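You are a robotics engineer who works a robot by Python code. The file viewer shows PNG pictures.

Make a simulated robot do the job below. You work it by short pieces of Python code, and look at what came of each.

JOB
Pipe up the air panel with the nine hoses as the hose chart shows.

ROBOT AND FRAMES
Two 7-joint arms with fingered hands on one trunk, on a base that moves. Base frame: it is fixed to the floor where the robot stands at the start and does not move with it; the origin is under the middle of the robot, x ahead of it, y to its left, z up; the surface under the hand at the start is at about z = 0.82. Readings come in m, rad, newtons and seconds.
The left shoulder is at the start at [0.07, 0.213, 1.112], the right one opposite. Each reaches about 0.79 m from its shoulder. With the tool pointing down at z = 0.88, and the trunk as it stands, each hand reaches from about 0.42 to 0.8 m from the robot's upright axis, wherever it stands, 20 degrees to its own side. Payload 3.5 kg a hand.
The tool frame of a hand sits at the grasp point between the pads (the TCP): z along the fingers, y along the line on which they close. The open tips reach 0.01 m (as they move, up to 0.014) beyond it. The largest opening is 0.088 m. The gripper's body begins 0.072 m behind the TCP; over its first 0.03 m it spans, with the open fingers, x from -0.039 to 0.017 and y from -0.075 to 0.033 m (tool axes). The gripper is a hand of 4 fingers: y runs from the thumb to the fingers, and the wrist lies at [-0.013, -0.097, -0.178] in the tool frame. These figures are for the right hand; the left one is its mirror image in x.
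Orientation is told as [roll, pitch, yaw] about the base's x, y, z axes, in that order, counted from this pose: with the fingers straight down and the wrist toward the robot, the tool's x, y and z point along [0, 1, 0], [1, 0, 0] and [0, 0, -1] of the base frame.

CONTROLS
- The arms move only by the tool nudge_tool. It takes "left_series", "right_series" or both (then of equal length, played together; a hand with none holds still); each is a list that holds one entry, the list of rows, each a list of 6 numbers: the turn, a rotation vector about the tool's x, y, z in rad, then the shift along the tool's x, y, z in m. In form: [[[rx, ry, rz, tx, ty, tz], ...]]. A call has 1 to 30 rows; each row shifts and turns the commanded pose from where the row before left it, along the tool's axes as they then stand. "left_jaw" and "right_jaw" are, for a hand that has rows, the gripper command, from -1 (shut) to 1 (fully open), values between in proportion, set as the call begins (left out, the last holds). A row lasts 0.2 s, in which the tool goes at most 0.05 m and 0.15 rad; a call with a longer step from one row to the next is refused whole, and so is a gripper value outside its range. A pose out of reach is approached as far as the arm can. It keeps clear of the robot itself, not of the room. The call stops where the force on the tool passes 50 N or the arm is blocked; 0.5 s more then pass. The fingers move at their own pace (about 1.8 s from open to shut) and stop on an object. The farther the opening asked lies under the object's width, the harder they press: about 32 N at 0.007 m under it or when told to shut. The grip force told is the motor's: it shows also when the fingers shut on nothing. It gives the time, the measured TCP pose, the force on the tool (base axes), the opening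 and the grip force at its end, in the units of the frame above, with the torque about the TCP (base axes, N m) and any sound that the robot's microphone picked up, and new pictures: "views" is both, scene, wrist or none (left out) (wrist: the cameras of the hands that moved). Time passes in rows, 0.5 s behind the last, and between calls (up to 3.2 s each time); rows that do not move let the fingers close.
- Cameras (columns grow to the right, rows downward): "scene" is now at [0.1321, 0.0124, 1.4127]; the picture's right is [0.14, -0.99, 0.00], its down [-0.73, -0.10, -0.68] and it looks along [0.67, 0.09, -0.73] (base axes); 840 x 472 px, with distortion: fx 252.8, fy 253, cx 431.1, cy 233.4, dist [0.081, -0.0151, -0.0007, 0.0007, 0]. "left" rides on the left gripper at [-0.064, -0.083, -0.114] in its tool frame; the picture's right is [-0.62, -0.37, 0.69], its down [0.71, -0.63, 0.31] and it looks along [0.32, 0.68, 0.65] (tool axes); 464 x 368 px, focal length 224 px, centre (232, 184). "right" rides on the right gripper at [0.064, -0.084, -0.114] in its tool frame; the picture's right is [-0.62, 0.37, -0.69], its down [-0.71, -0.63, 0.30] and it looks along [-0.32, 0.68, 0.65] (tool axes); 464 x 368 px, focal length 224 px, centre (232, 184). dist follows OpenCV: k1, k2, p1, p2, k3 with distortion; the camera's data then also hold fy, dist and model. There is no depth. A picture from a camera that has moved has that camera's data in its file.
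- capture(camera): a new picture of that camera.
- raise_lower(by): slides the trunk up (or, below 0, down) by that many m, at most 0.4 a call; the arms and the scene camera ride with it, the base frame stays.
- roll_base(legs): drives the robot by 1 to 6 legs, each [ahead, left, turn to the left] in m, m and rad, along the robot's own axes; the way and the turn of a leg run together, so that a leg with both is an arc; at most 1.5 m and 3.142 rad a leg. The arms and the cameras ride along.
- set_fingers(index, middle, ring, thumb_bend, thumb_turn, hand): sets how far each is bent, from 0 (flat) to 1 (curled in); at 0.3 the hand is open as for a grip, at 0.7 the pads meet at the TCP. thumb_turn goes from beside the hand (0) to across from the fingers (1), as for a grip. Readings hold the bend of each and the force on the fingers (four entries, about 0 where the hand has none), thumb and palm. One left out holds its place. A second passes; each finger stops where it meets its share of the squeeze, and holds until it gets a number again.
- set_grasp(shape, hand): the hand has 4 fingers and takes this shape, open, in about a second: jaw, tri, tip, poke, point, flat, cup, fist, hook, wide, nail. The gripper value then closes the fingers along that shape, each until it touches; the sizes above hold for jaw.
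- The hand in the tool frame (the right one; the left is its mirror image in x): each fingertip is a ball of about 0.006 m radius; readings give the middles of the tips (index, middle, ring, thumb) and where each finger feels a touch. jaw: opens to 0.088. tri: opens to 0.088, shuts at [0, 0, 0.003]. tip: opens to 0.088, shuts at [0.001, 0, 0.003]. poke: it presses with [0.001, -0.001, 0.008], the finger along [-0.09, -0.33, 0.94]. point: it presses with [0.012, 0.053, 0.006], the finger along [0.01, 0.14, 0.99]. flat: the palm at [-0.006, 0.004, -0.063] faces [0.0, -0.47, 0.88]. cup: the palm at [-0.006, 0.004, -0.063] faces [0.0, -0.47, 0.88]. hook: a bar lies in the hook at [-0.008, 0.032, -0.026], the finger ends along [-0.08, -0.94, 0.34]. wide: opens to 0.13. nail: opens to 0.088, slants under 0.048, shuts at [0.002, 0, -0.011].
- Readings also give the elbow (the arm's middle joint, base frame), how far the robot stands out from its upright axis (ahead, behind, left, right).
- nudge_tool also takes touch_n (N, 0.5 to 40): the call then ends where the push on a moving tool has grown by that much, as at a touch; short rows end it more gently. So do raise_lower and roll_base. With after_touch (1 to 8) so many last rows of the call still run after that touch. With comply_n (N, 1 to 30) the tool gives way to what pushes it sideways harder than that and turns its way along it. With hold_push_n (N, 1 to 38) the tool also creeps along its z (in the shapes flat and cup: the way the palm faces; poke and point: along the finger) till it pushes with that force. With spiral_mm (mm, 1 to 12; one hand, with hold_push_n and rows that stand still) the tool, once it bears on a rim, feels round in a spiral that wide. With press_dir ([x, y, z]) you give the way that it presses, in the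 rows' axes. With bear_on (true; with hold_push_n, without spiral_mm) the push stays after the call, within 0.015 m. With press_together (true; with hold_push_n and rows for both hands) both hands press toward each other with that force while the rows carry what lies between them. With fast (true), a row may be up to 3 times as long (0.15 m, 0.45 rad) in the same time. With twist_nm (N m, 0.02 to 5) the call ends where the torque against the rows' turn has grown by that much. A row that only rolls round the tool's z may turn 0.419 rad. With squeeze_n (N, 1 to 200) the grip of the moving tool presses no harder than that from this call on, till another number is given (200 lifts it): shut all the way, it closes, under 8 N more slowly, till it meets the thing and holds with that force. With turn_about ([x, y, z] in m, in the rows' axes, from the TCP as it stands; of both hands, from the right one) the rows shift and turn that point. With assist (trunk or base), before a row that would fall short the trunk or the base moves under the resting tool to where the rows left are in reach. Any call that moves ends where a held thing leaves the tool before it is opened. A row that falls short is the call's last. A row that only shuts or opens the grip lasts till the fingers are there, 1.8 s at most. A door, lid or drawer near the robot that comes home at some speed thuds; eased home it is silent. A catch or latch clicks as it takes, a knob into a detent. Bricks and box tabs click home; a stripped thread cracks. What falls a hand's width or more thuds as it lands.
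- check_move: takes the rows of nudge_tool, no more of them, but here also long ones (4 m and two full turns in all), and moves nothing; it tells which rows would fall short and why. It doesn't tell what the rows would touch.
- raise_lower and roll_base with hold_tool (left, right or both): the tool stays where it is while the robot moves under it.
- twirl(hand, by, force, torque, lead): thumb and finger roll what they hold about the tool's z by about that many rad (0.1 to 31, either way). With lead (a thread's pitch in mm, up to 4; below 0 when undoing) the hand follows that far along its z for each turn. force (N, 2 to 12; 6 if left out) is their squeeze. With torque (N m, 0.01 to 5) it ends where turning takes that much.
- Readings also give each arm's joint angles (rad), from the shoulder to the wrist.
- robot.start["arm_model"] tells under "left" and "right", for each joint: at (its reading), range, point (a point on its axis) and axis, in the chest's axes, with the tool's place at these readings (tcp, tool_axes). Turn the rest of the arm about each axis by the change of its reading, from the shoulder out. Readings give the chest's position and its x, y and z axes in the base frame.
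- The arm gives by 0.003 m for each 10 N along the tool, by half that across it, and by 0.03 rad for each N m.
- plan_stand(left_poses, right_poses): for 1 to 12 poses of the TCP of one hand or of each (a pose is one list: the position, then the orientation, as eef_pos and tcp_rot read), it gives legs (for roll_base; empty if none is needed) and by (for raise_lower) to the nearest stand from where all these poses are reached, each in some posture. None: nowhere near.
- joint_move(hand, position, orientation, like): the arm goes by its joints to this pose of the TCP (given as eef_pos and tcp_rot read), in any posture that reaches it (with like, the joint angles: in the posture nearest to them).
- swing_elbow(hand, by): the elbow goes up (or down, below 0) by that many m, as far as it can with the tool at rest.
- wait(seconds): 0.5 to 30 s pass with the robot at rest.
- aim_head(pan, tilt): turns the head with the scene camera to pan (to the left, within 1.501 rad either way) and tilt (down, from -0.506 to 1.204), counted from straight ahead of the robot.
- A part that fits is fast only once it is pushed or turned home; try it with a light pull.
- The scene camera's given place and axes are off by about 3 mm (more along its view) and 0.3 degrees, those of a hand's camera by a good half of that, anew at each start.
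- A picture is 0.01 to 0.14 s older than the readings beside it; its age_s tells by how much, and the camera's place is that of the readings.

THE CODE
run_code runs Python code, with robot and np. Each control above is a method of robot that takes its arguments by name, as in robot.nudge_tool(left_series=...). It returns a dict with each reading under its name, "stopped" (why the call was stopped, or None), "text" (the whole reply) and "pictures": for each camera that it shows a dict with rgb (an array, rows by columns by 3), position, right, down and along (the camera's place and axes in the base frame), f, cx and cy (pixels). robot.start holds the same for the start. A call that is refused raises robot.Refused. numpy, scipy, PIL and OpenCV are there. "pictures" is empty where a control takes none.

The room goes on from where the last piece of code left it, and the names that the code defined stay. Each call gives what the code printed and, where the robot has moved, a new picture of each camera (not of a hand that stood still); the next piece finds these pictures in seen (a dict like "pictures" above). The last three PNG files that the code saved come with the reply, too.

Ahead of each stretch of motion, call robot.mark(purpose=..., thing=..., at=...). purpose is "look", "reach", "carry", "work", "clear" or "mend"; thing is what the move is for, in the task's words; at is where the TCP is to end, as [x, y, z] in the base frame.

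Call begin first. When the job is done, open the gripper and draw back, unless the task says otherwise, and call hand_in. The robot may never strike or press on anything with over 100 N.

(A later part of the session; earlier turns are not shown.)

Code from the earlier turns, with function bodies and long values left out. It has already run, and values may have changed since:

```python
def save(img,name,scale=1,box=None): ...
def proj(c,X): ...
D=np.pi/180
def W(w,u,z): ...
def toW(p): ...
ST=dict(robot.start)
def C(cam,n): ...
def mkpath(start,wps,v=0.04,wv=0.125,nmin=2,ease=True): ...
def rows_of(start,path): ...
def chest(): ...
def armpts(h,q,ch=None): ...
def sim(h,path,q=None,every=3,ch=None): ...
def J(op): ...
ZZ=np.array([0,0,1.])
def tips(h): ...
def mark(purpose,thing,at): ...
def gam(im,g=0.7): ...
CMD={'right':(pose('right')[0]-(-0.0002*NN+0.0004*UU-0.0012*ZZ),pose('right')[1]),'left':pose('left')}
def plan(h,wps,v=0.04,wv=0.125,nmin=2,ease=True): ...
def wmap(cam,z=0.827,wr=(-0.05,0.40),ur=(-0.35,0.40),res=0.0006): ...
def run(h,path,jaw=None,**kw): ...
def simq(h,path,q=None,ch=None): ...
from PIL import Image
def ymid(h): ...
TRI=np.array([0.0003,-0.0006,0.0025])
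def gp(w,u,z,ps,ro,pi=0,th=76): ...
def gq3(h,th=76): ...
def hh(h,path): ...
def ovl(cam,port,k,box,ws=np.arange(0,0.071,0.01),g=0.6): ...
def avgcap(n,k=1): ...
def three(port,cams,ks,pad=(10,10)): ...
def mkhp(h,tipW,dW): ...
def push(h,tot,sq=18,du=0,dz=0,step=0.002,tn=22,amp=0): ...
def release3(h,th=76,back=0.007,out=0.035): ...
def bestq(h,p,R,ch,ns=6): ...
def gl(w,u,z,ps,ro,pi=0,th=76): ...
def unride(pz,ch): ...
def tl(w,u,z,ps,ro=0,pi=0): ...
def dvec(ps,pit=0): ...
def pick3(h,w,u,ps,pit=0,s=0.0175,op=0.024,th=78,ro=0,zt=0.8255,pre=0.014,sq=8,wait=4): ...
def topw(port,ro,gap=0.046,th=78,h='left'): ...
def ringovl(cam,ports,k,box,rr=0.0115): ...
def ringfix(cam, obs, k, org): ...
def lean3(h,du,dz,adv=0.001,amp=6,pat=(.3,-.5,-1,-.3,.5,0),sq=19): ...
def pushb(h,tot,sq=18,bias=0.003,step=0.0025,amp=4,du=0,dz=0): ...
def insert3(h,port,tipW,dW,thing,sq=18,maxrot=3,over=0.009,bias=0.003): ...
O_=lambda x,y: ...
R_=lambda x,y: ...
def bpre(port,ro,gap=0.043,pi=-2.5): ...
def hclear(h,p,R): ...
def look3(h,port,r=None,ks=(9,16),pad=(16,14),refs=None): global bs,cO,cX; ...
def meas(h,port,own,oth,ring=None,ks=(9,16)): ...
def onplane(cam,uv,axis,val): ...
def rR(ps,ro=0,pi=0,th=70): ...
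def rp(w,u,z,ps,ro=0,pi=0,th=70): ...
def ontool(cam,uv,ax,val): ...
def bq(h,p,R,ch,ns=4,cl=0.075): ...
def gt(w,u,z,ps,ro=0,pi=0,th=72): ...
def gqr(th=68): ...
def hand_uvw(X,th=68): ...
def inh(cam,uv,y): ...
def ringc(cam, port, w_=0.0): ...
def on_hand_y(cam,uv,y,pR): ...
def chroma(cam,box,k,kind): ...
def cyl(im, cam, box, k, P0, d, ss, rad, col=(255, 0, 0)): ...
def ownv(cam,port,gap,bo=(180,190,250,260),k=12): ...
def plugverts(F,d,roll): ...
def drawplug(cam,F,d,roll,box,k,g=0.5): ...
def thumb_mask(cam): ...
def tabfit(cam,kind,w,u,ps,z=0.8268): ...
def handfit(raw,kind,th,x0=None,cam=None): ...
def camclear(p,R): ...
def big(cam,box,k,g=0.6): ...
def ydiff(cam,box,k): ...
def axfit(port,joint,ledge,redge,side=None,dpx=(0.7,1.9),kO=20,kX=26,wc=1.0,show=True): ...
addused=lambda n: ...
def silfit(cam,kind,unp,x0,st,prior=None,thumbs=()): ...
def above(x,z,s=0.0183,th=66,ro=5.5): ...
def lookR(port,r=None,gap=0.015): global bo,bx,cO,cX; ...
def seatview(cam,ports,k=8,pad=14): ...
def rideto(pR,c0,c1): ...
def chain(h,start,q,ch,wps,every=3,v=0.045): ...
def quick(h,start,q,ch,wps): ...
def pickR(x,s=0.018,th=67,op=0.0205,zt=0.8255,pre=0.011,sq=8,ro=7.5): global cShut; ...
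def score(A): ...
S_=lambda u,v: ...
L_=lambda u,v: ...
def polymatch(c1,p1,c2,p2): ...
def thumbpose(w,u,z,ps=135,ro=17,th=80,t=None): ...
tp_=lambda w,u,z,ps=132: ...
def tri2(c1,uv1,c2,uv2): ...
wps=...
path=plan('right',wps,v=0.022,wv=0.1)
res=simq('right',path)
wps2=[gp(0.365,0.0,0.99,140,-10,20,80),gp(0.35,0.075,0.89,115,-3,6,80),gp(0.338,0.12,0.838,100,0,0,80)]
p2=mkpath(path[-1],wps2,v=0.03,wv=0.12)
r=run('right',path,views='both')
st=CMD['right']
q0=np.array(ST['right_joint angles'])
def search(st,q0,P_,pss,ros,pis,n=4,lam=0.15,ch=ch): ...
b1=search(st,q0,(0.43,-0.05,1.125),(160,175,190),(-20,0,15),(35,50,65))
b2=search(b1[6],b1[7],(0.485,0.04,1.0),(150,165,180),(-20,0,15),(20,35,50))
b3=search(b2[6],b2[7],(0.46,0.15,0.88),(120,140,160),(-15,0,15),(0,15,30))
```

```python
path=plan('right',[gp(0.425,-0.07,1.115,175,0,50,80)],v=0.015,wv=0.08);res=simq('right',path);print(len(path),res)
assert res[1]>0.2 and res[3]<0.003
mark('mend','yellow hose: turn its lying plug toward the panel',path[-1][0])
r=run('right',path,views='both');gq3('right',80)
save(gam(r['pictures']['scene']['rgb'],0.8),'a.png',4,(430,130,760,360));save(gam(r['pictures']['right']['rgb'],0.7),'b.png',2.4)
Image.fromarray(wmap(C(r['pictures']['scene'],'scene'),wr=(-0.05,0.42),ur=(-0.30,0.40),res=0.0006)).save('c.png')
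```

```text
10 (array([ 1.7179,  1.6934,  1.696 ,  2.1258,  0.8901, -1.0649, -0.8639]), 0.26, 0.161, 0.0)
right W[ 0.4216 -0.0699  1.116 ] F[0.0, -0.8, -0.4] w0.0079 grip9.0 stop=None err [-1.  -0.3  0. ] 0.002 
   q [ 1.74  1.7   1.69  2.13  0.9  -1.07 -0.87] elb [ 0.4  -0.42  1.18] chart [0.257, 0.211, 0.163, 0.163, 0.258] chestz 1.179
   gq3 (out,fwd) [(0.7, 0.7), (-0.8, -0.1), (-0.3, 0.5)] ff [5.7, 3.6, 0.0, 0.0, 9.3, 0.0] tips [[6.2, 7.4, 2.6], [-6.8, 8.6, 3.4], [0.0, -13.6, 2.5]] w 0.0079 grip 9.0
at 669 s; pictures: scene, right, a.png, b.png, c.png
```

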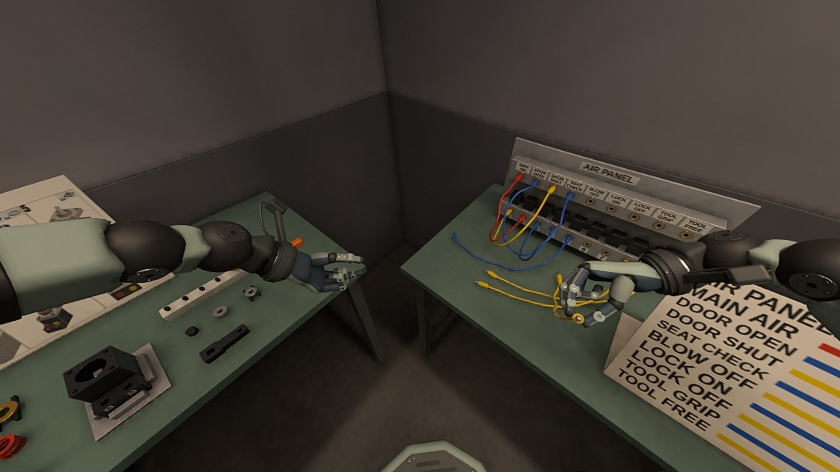

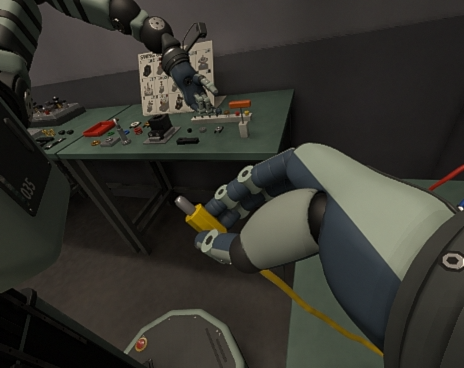

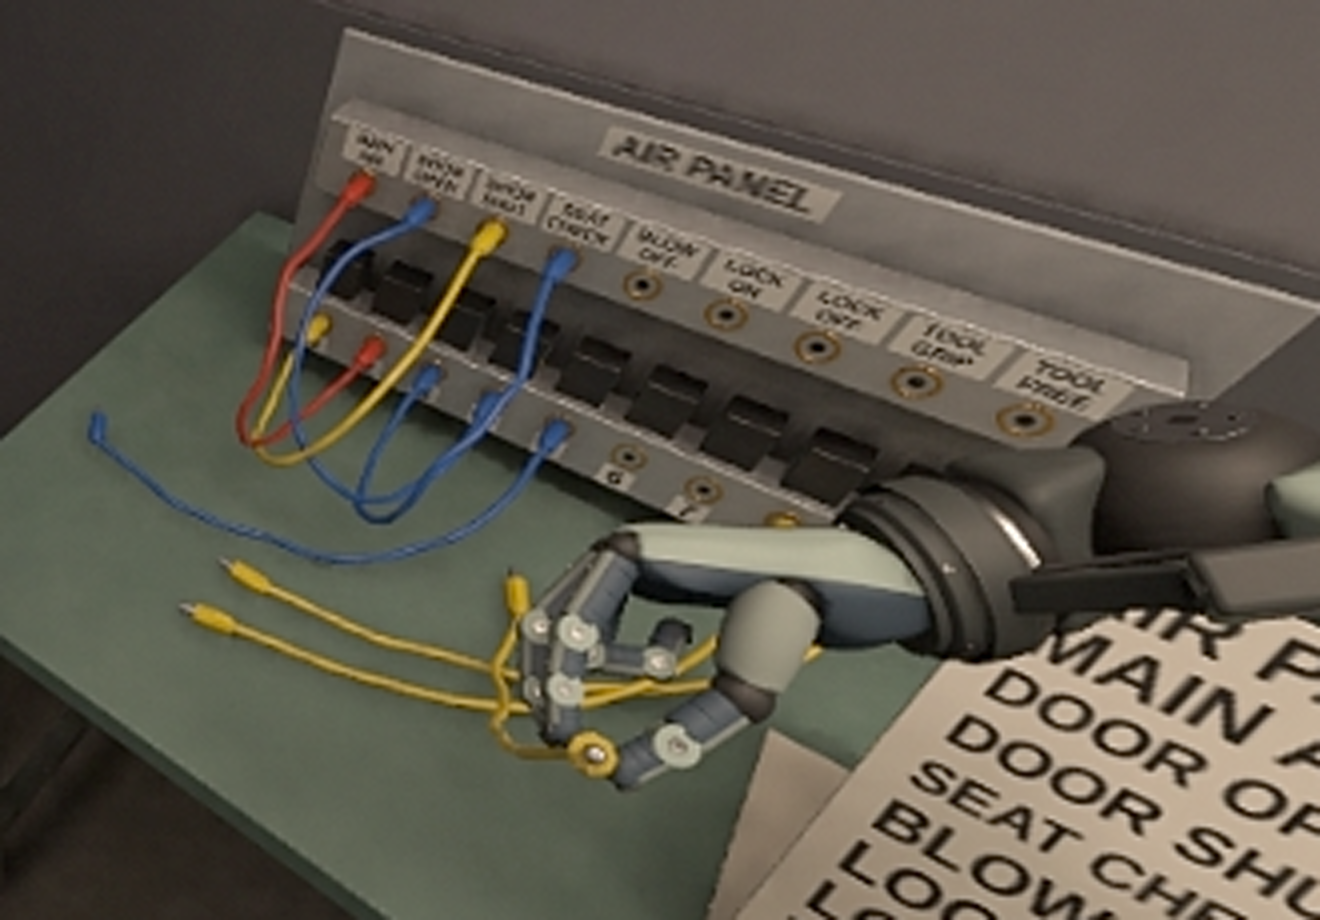

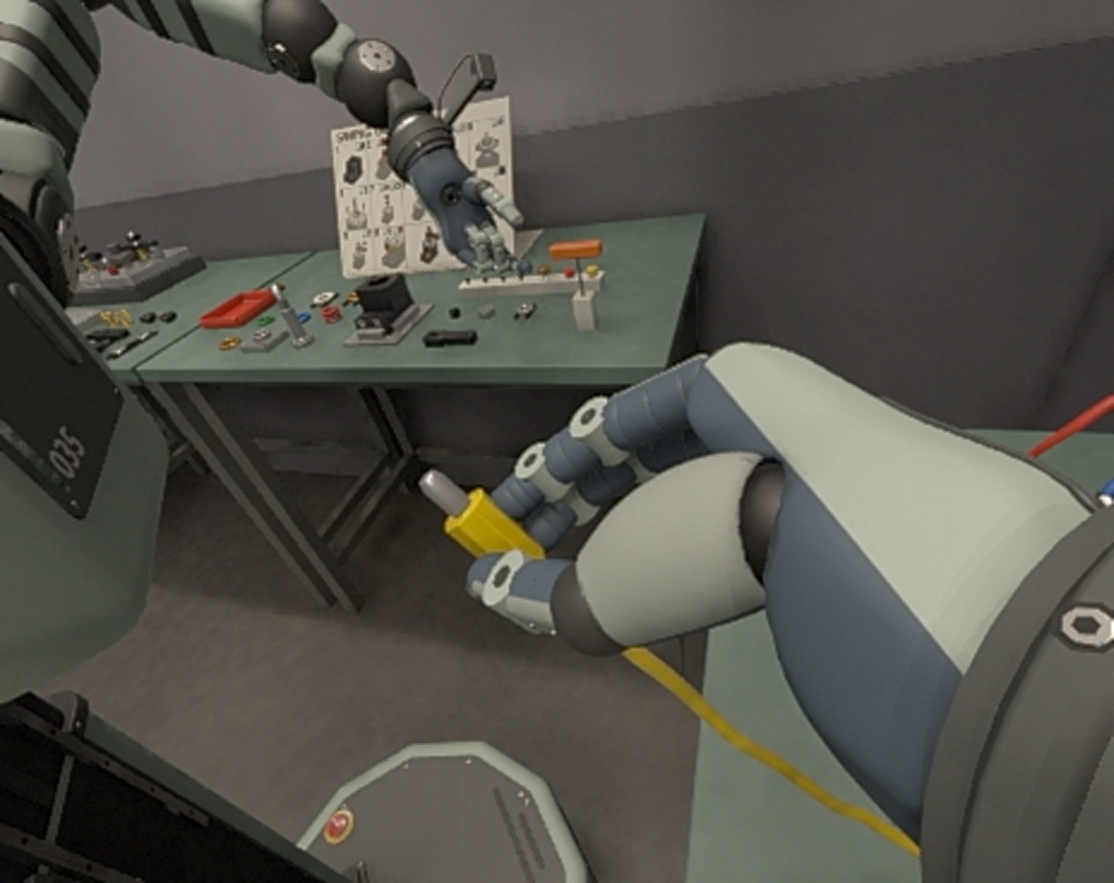

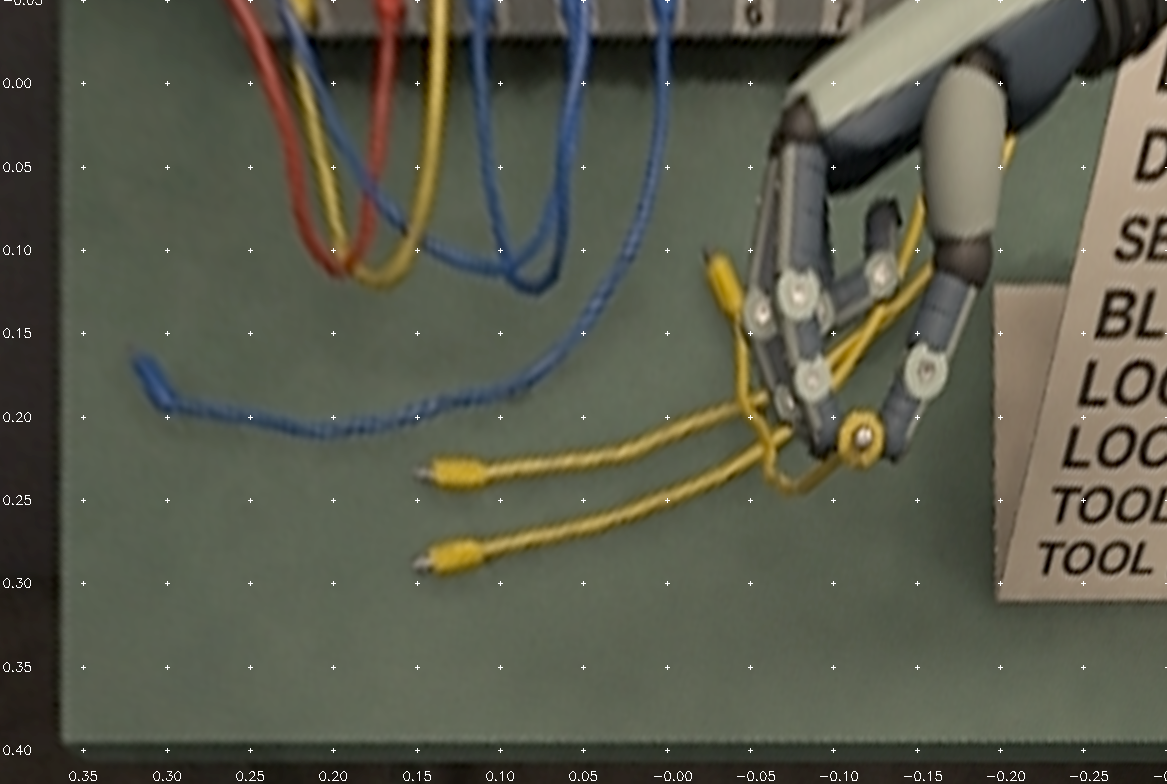

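```python
st=CMD['right'];q0=np.array(ST['right_joint angles'])
wps=[gp(0.495,0.015,1.03,178,10,48,80),gp(0.51,0.11,0.935,168,12,35,80),gp(0.465,0.195,0.875,150,8,15,80),gp(0.395,0.225,0.85,135,2,3,80),gp(0.358,0.215,0.838,128,0,0,80)]
path=plan('right',wps,v=0.025,wv=0.1);print(len(path));q_=sim('right',path)
for p,R in path[::2]:
    d=R@np.array([-np.sin(80*D),0,np.cos(80*D)]);j=toW(p+R@TRI-0.014*d);print(np.round(j,3),round(np.linalg.norm(j-[0.148,-0.04,0.83]),3))
chk=robot.check_move(right_series=[rows_of(CMD['right'],path)]);print(chk['text'][:600])
```

```text
23
2 [ 1.68  1.58  1.6   2.23  0.77 -0.91 -0.8 ] e0.000 m0.28 elb [ 0.37 -0.4   1.18] chart [0.237, 0.204, 0.182, 0.182, 0.28]
5 [ 1.6   1.33  1.52  2.2   0.71 -0.75 -0.81] e0.000 m0.31 elb [ 0.33 -0.34  1.18] chart [0.201, 0.194, 0.207, 0.218, 0.304]
8 [ 1.53  1.15  1.47  2.17  0.66 -0.47 -0.8 ] e0.000 m0.35 elb [ 0.31 -0.29  1.17] chart [0.18, 0.18, 0.228, 0.252, 0.334]
11 [ 1.47  0.96  1.43  2.1   0.63 -0.17 -0.77] e0.000 m0.41 elb [ 0.3  -0.23  1.16] chart [0.165, 0.165, 0.262, 0.292, 0.37]
14 [ 1.47  0.77  1.4   2.02  0.68  0.18 -0.66] e0.000 m0.49 elb [ 0.31 -0.18  1.15] chart [0.165, 0.165, 0.307, 0.335, 0.413]
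17 [ 1.49  0.61  1.36  1.9   0.77  0.45 -0.53] e0.000 m0.61 elb [ 0.31 -0.13  1.15] chart [0.184, 0.184, 0.344, 0.365, 0.441]
20 [ 1.49  0.5   1.32  1.74  0.88  0.64 -0.39] e0.000 m0.59 elb [ 0.32 -0.1   1.15] chart [0.204, 0.204, 0.366, 0.377, 0.45]
22 [ 1.48  0.51  1.31  1.71  0.9   0.69 -0.36] e0.000 m0.57 elb [ 0.32 -0.1   1.15] chart [0.201, 0.201, 0.358, 0.367, 0.44]
[ 0.438 -0.062  1.121] 0.412
[ 0.469 -0.035  1.094] 0.415
[ 0.492 -0.005  1.063] 0.417
[0.503 0.029 1.03 ] 0.413
[0.51  0.064 0.994] 0.411
[0.516 0.099 0.959] 0.414
[0.516 0.136 0.928] 0.419
[0.498 0.175 0.902] 0.417
[0.472 0.204 0.881] 0.408
[0.436 0.225 0.866] 0.393
[0.392 0.234 0.851] 0.367
[0.366 0.225 0.843] 0.344
every row is in reach
right fingertips at the last pose, as now bent (base frame): [[0.445, 0.577, 0.838], [0.453, 0.566, 0.836], [0.455, 0.539, 0.891], [0.431, 0.56, 0.837]]
at 669 s; pictures: scene
```

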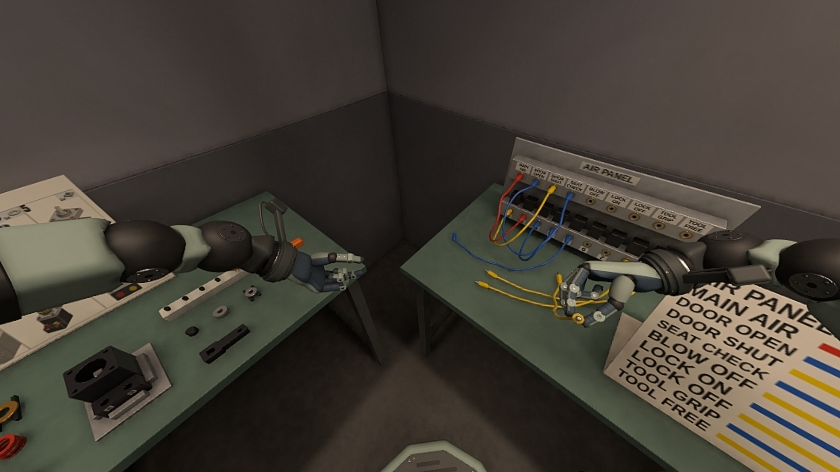

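```python
wps=[gp(0.495,0.015,1.03,178,10,48,80),gp(0.51,0.11,0.935,168,12,35,80),gp(0.465,0.20,0.875,150,8,15,80),gp(0.40,0.24,0.85,135,2,3,80),gp(0.358,0.238,0.836,125,0,0,80)]
path=plan('right',wps,v=0.028,wv=0.1)
mark('mend','yellow hose: lay its second plug on the bench',path[-1][0])
r=run('right',path,views='both');gq3('right',80)
save(gam(r['pictures']['scene']['rgb'],0.8),'a.png',4,(380,130,710,360));save(gam(r['pictures']['right']['rgb'],0.7),'b.png',2.4)
Image.fromarray(wmap(C(r['pictures']['scene'],'scene'),wr=(-0.05,0.42),ur=(-0.30,0.40),res=0.0006)).save('c.png');print(toW(tips('right')))
```

```text
right W[0.3571 0.2373 0.8377] F[0.1, -0.7, -0.5] w0.0079 grip9.1 stop=None err [ 0.  -0.4 -0.7] 0.008 
   q [ 1.47  0.43  1.32  1.62  0.94  0.7  -0.3 ] elb [ 0.33 -0.08  1.15] chart [0.219, 0.219, 0.382, 0.389, 0.463] chestz 1.1812
   gq3 (out,fwd) [(-0.3, -0.6), (-0.2, 1.3), (0.3, 0.2)] ff [5.1, 2.9, 0.0, 0.0, 8.1, 0.0] tips [[8.5, 7.2, 3.4], [-6.8, 8.6, 3.4], [0.0, -13.6, 2.5]] w 0.0079 grip 9.1
[[0.3564 0.2488 0.8358]
 [0.3465 0.2373 0.8332]
 [0.3431 0.2102 0.8888]
 [0.3684 0.2298 0.8352]]
at 674 s; pictures: scene, right, a.png, b.png, c.png
```

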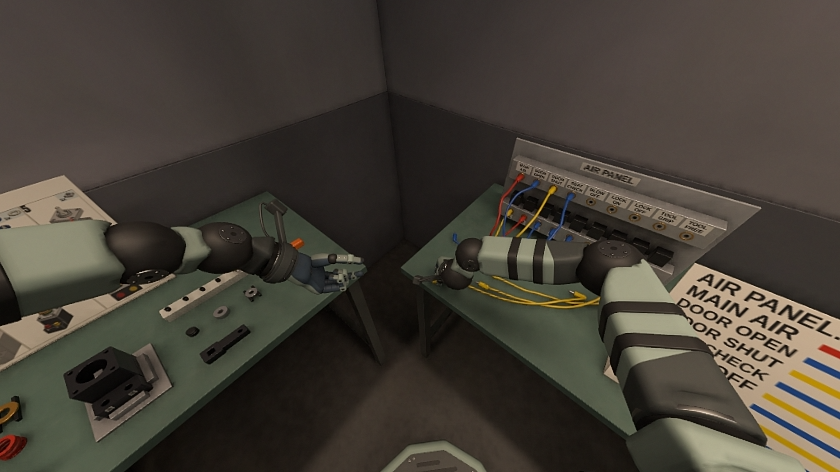

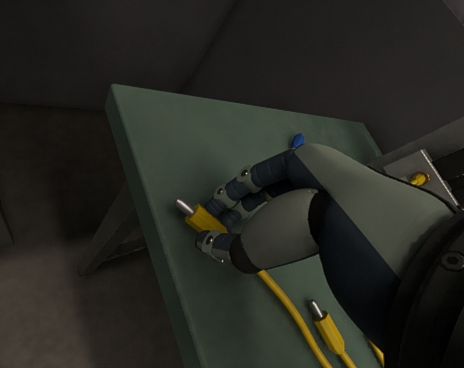

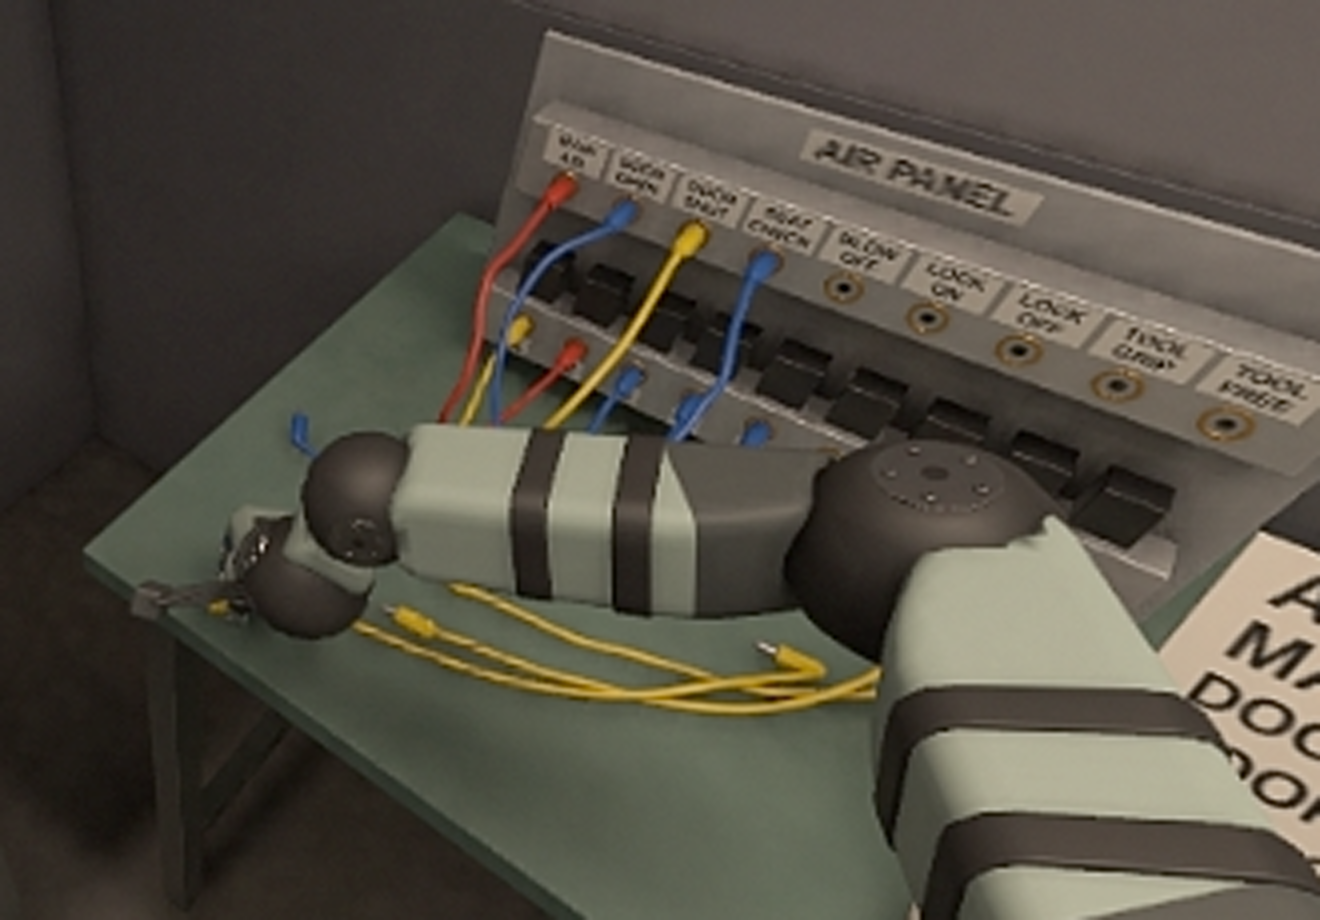

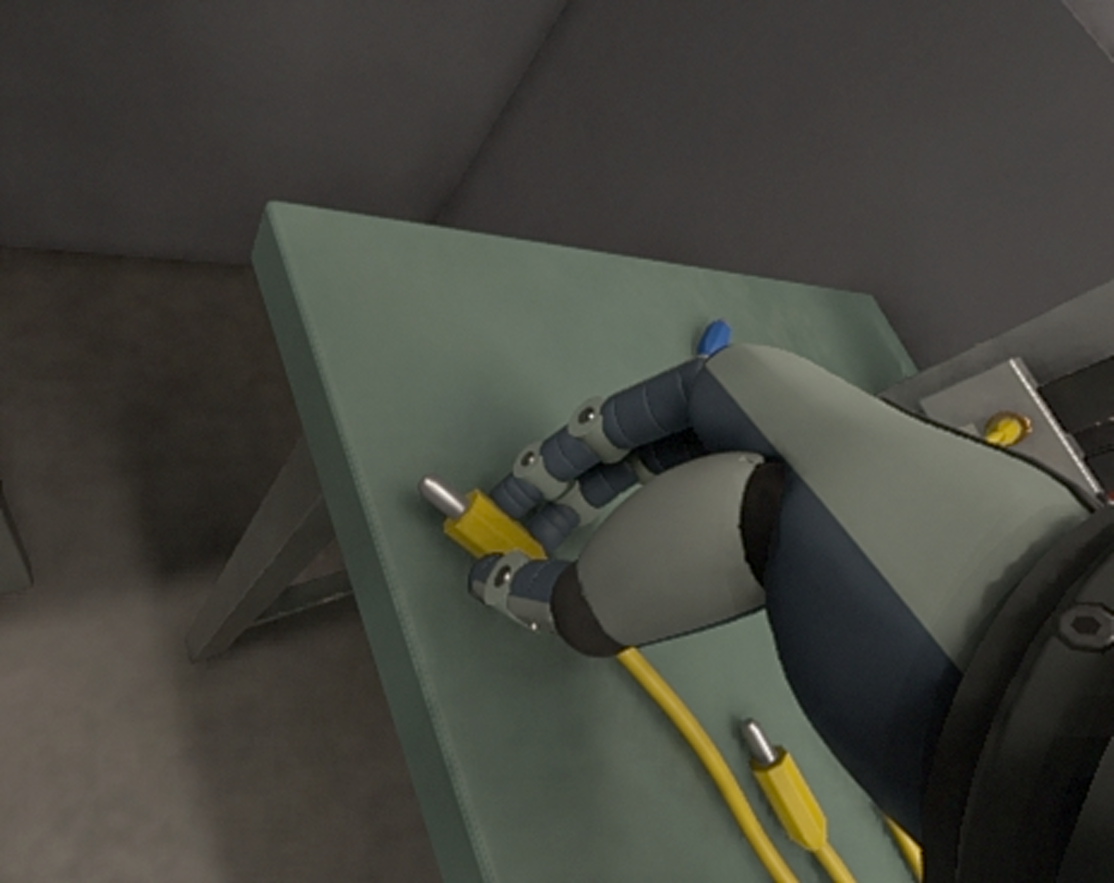

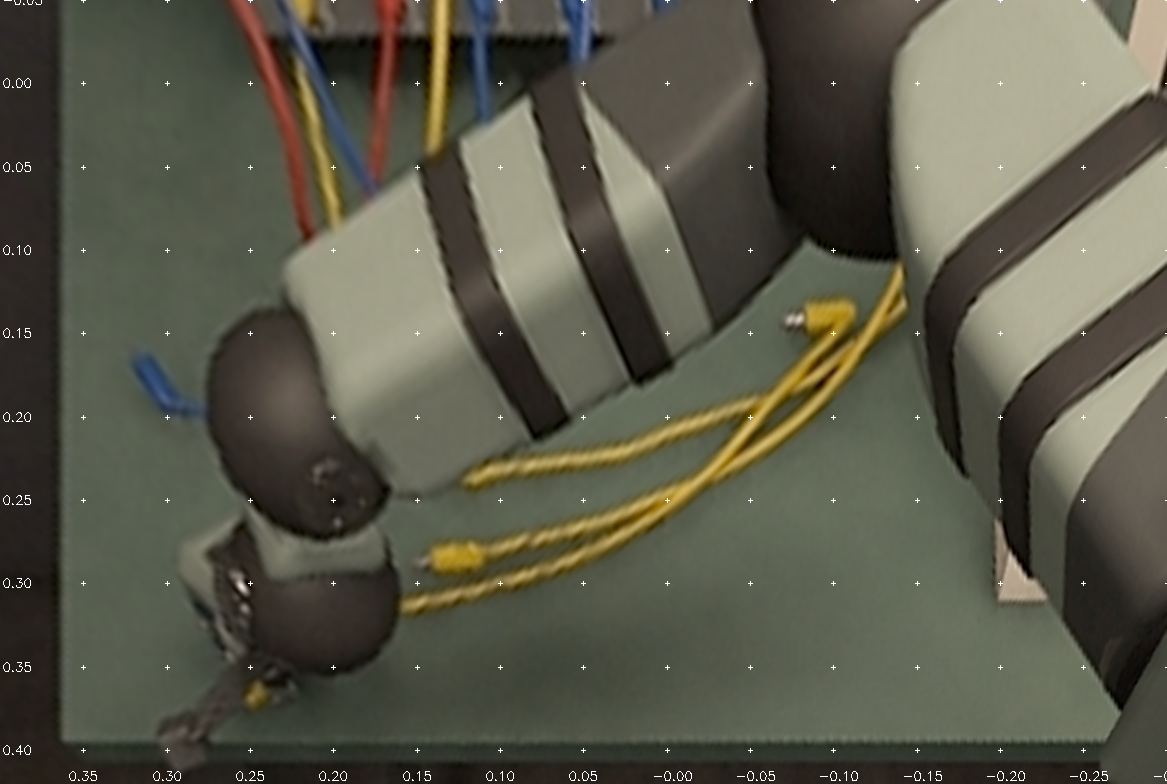

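```python
cl=C(robot.capture(camera='left')['pictures']['left'],'left');save(gam(cl['rgb'],0.7),'a.png',2.4)
wps=[gp(0.34,0.245,0.885,125,0,5,80),gp(0.298,0.258,0.915,122,0,10,80),gp(0.312,0.312,0.915,122,0,10,80)]
path=plan('right',wps,v=0.018,wv=0.1);print(len(path));q_=sim('right',path)
p3=mkpath(path[-1],[gp(0.352,0.305,0.86,125,0,3,80),gp(0.354,0.308,0.83,125,0,0,80)],v=0.015);print(simq('right',p3,q=q_))
cs=C(r['pictures']['scene'],'scene')
for q in (np.array(ST['right_joint angles']),q_):
    pts=armpts('right',q)[2];print(np.round(proj(cs,np.array([pts[1],pts[3],pts[5]])),0).tolist())
print(proj(cs,np.array([W(0.145,-0.062,0.827)])))
```

```text
11
2 [ 1.52  0.49  1.38  1.65  0.94  0.62 -0.31] e0.000 m0.53 elb [ 0.32 -0.1   1.16] chart [0.212, 0.212, 0.376, 0.387, 0.466]
5 [ 1.56  0.55  1.42  1.58  0.89  0.52 -0.37] e0.000 m0.58 elb [ 0.32 -0.11  1.17] chart [0.205, 0.205, 0.359, 0.378, 0.462]
8 [ 1.56  0.43  1.43  1.39  0.86  0.46 -0.4 ] e0.000 m0.60 elb [ 0.33 -0.08  1.17] chart [0.23, 0.23, 0.389, 0.412, 0.498]
10 [ 1.55  0.36  1.43  1.32  0.86  0.45 -0.4 ] e0.000 m0.60 elb [ 0.34 -0.06  1.17] chart [0.246, 0.246, 0.408, 0.431, 0.517]
(array([ 1.4472,  0.1964,  1.3211,  1.2266,  0.8603,  0.5652, -0.4204]), 0.57, 0.247, 0.0)
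[[751.0, 589.0], [612.0, 269.0], [458.0, 273.0]]
[[751.0, 589.0], [605.0, 255.0], [455.0, 227.0]]
[[565.5973 289.4245]]
at 674 s; pictures: a.png
```

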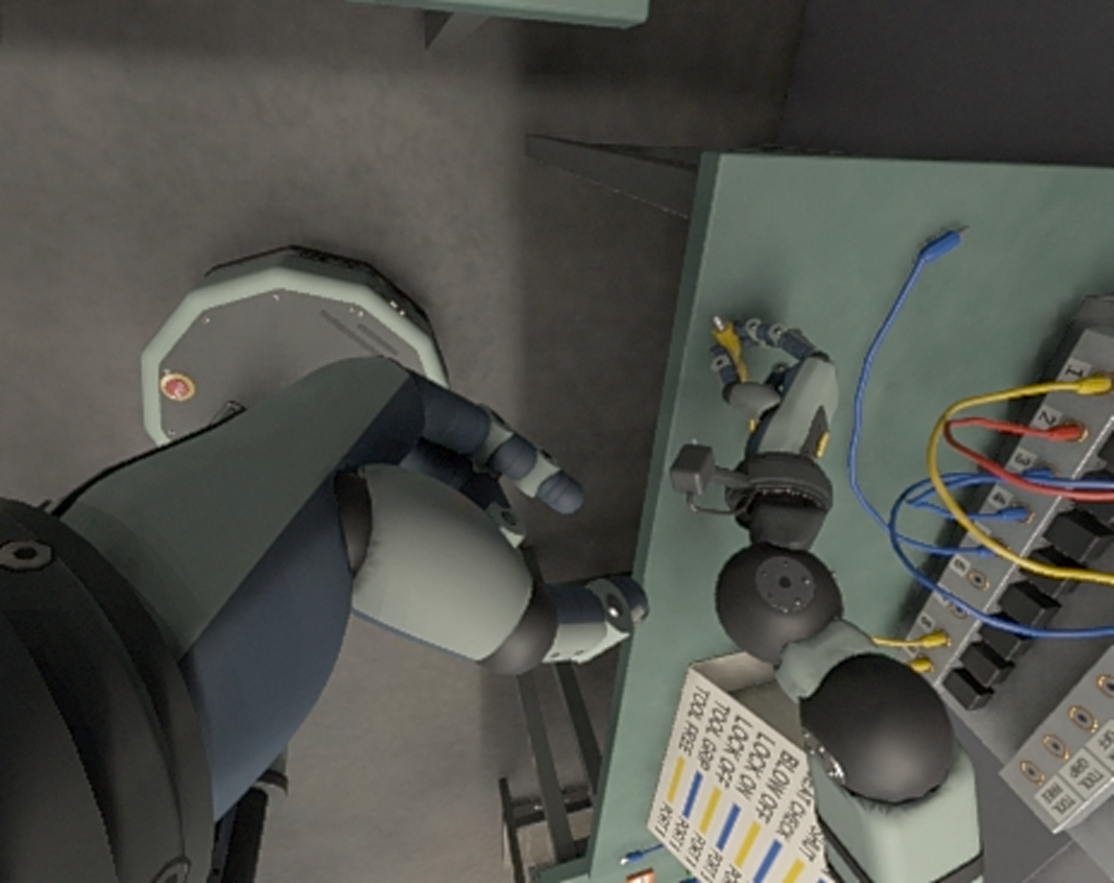

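```python
mark('mend','yellow hose: trail its lying plug round to the panel',path[-1][0])
r=run('right',path,views='both');gq3('right',80)
save(gam(r['pictures']['scene']['rgb'],0.8),'a.png',4,(380,130,710,360))
Image.fromarray(wmap(C(r['pictures']['scene'],'scene'),wr=(-0.05,0.42),ur=(-0.30,0.40),res=0.0006)).save('c.png')
```

```text
right W[0.3113 0.3114 0.9157] F[-0.9, 0.5, -0.5] w0.0059 grip9.2 stop=None err [ 0.4  0.1 -1.5] 0.004 
   q [ 1.59  0.37  1.4   1.35  0.87  0.44 -0.36] elb [ 0.34 -0.06  1.18] chart [0.246, 0.246, 0.407, 0.429, 0.515] chestz 1.1755
   gq3 (out,fwd) [(0.4, 0.6), (-1.3, 1.9), (0.7, -0.4)] ff [4.9, 2.8, 0.1, 0.0, 7.8, 0.0] tips [[7.0, 7.1, 3.0], [-8.0, 8.4, 5.0], [0.0, -13.6, 2.5]] w 0.0059 grip 9.2
at 680 s; pictures: scene, right, a.png, c.png
```

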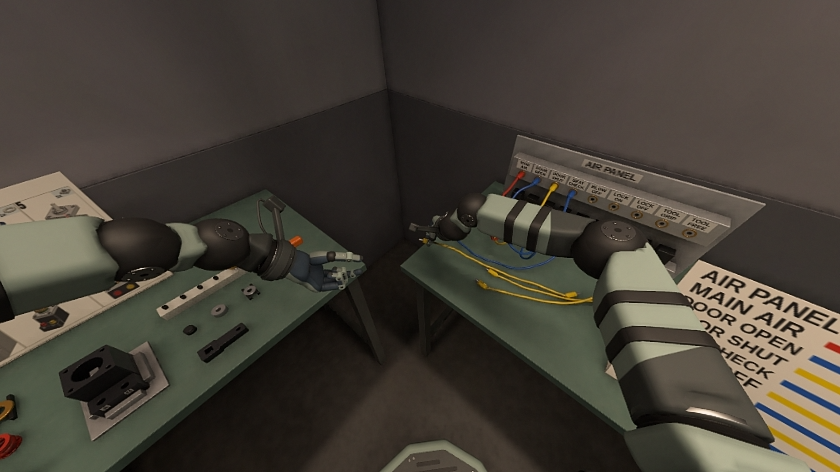

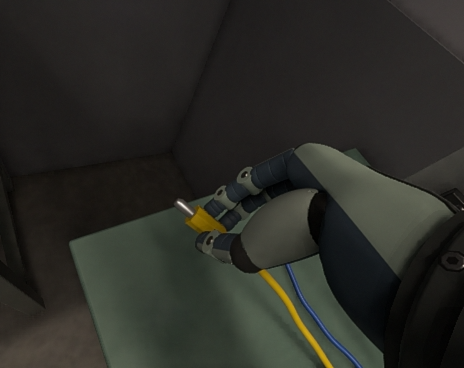

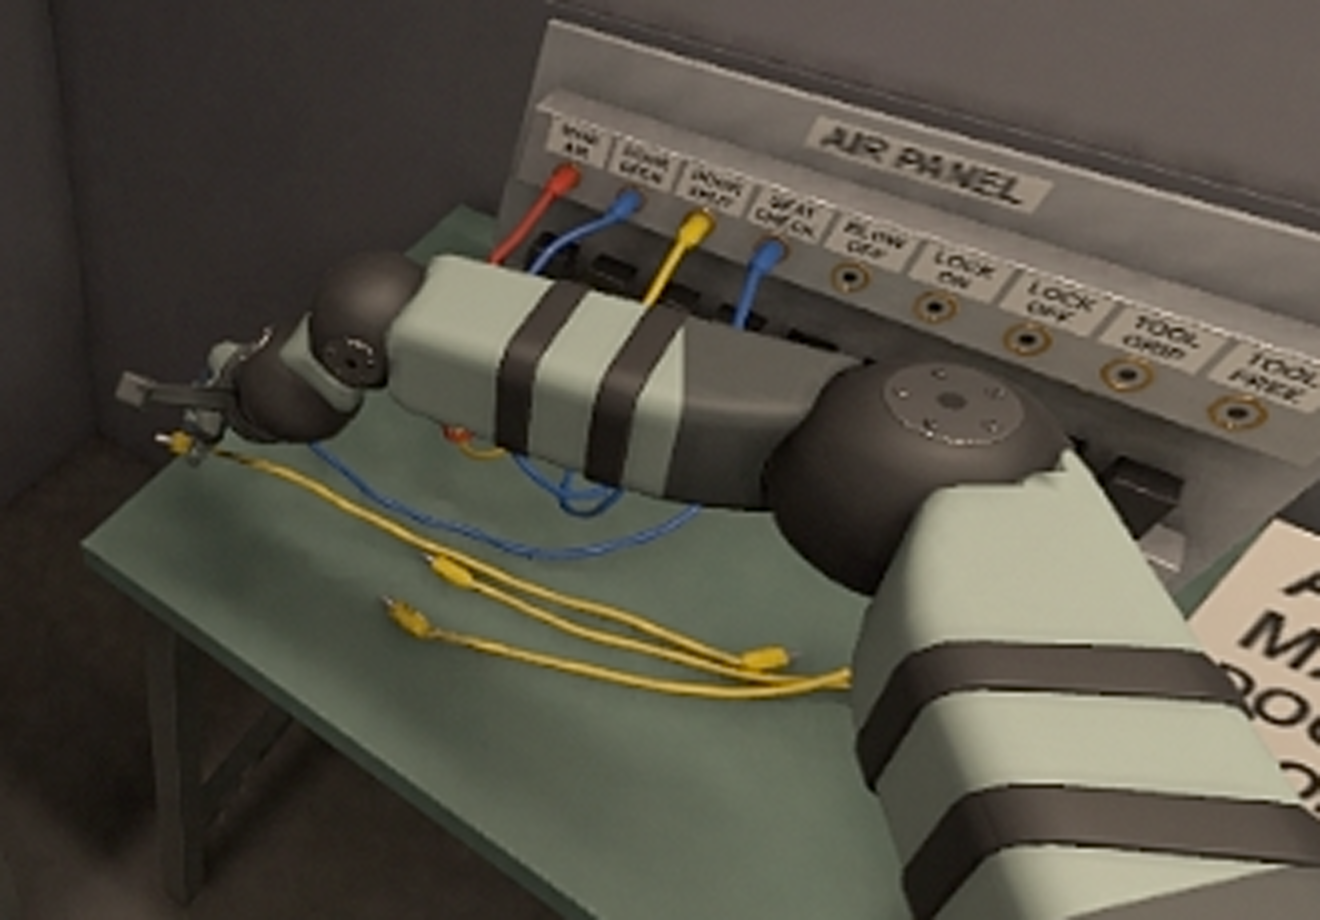

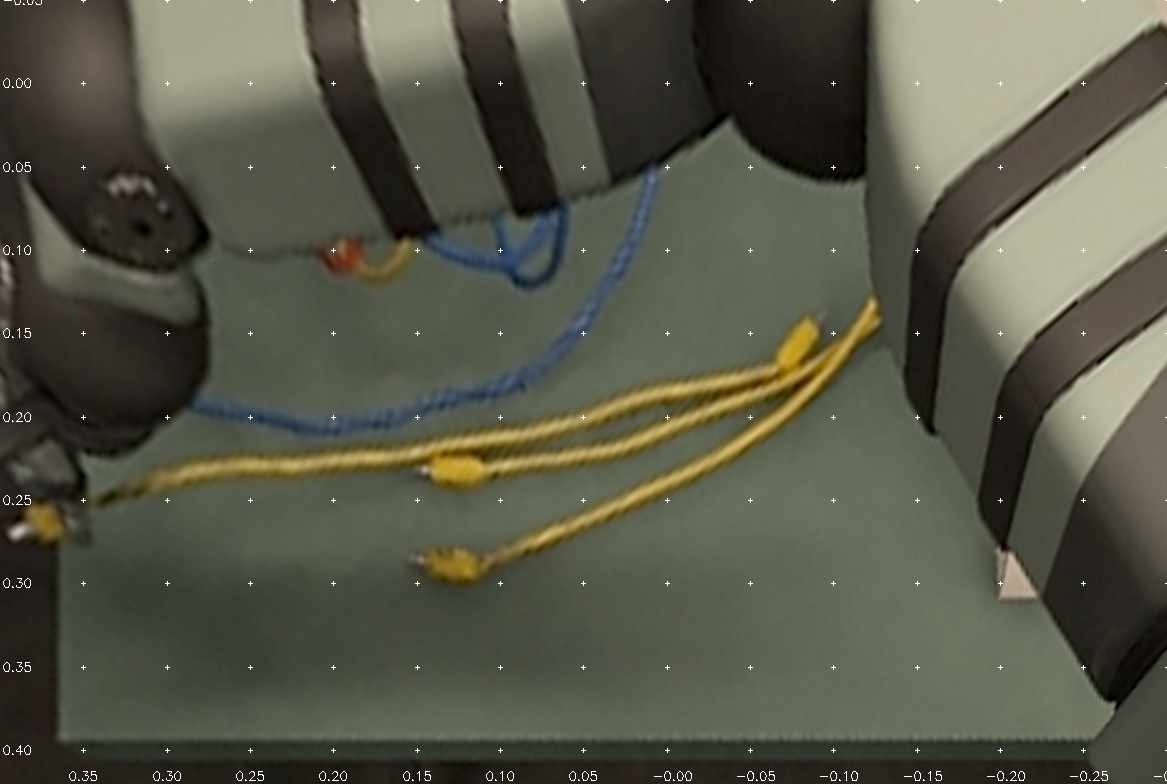

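```python
path=plan('right',[gp(0.326,0.319,0.865,120,0,4,80),gp(0.331,0.320,0.8295,118,0,0,80)],v=0.014);print(simq('right',path))
mark('mend','yellow hose: lay its second plug on the bench',path[-1][0])
r=run('right',path,touch_n=3.5);print(toW(tips('right')))
p,R=CMD['right'];mark('clear','yellow hose plug',p+0.06*ZZ)
path=[(p,R),(p+0.001*ZZ,R),(p+0.003*ZZ,R),(p+0.012*ZZ,R),(p+0.035*ZZ,R)]
r=run('right',path,jaw=J(0.024),views='both')
save(gam(r['pictures']['scene']['rgb'],0.8),'a.png',4,(380,130,710,360))
Image.fromarray(wmap(C(r['pictures']['scene'],'scene'),wr=(-0.05,0.42),ur=(-0.30,0.40),res=0.0006)).save('c.png')
```

```text
(array([ 1.4625,  0.1183,  1.3054,  1.0612,  0.902 ,  0.5238, -0.3455]), 0.52, 0.252, 0.0)
right W[0.3308 0.32   0.8319] F[1.5, 0.2, 1.3] w0.0067 grip9.0 stop=None err [ 0.6  0.4 -0. ] 0.004 
   q [ 1.48  0.12  1.28  1.09  0.9   0.52 -0.32] elb [ 0.38 -0.01  1.14] chart [0.297, 0.297, 0.453, 0.463, 0.541] chestz 1.1759
[[0.3282 0.3318 0.8303]
 [0.3204 0.3173 0.8277]
 [0.3202 0.2911 0.8828]
 [0.343  0.314  0.8294]]
right W[0.3307 0.3189 0.8675] F[-0.4, -0.5, -1.5] w0.0219 grip0.1 stop=None err [ 0.5 -0.8  0.6] 0.003 
   q [ 1.54  0.14  1.32  1.14  0.99  0.51 -0.28] elb [ 0.38 -0.01  1.16] chart [0.3, 0.3, 0.463, 0.47, 0.547] chestz 1.1762
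at 686 s; pictures: scene, right, a.png, c.png
```

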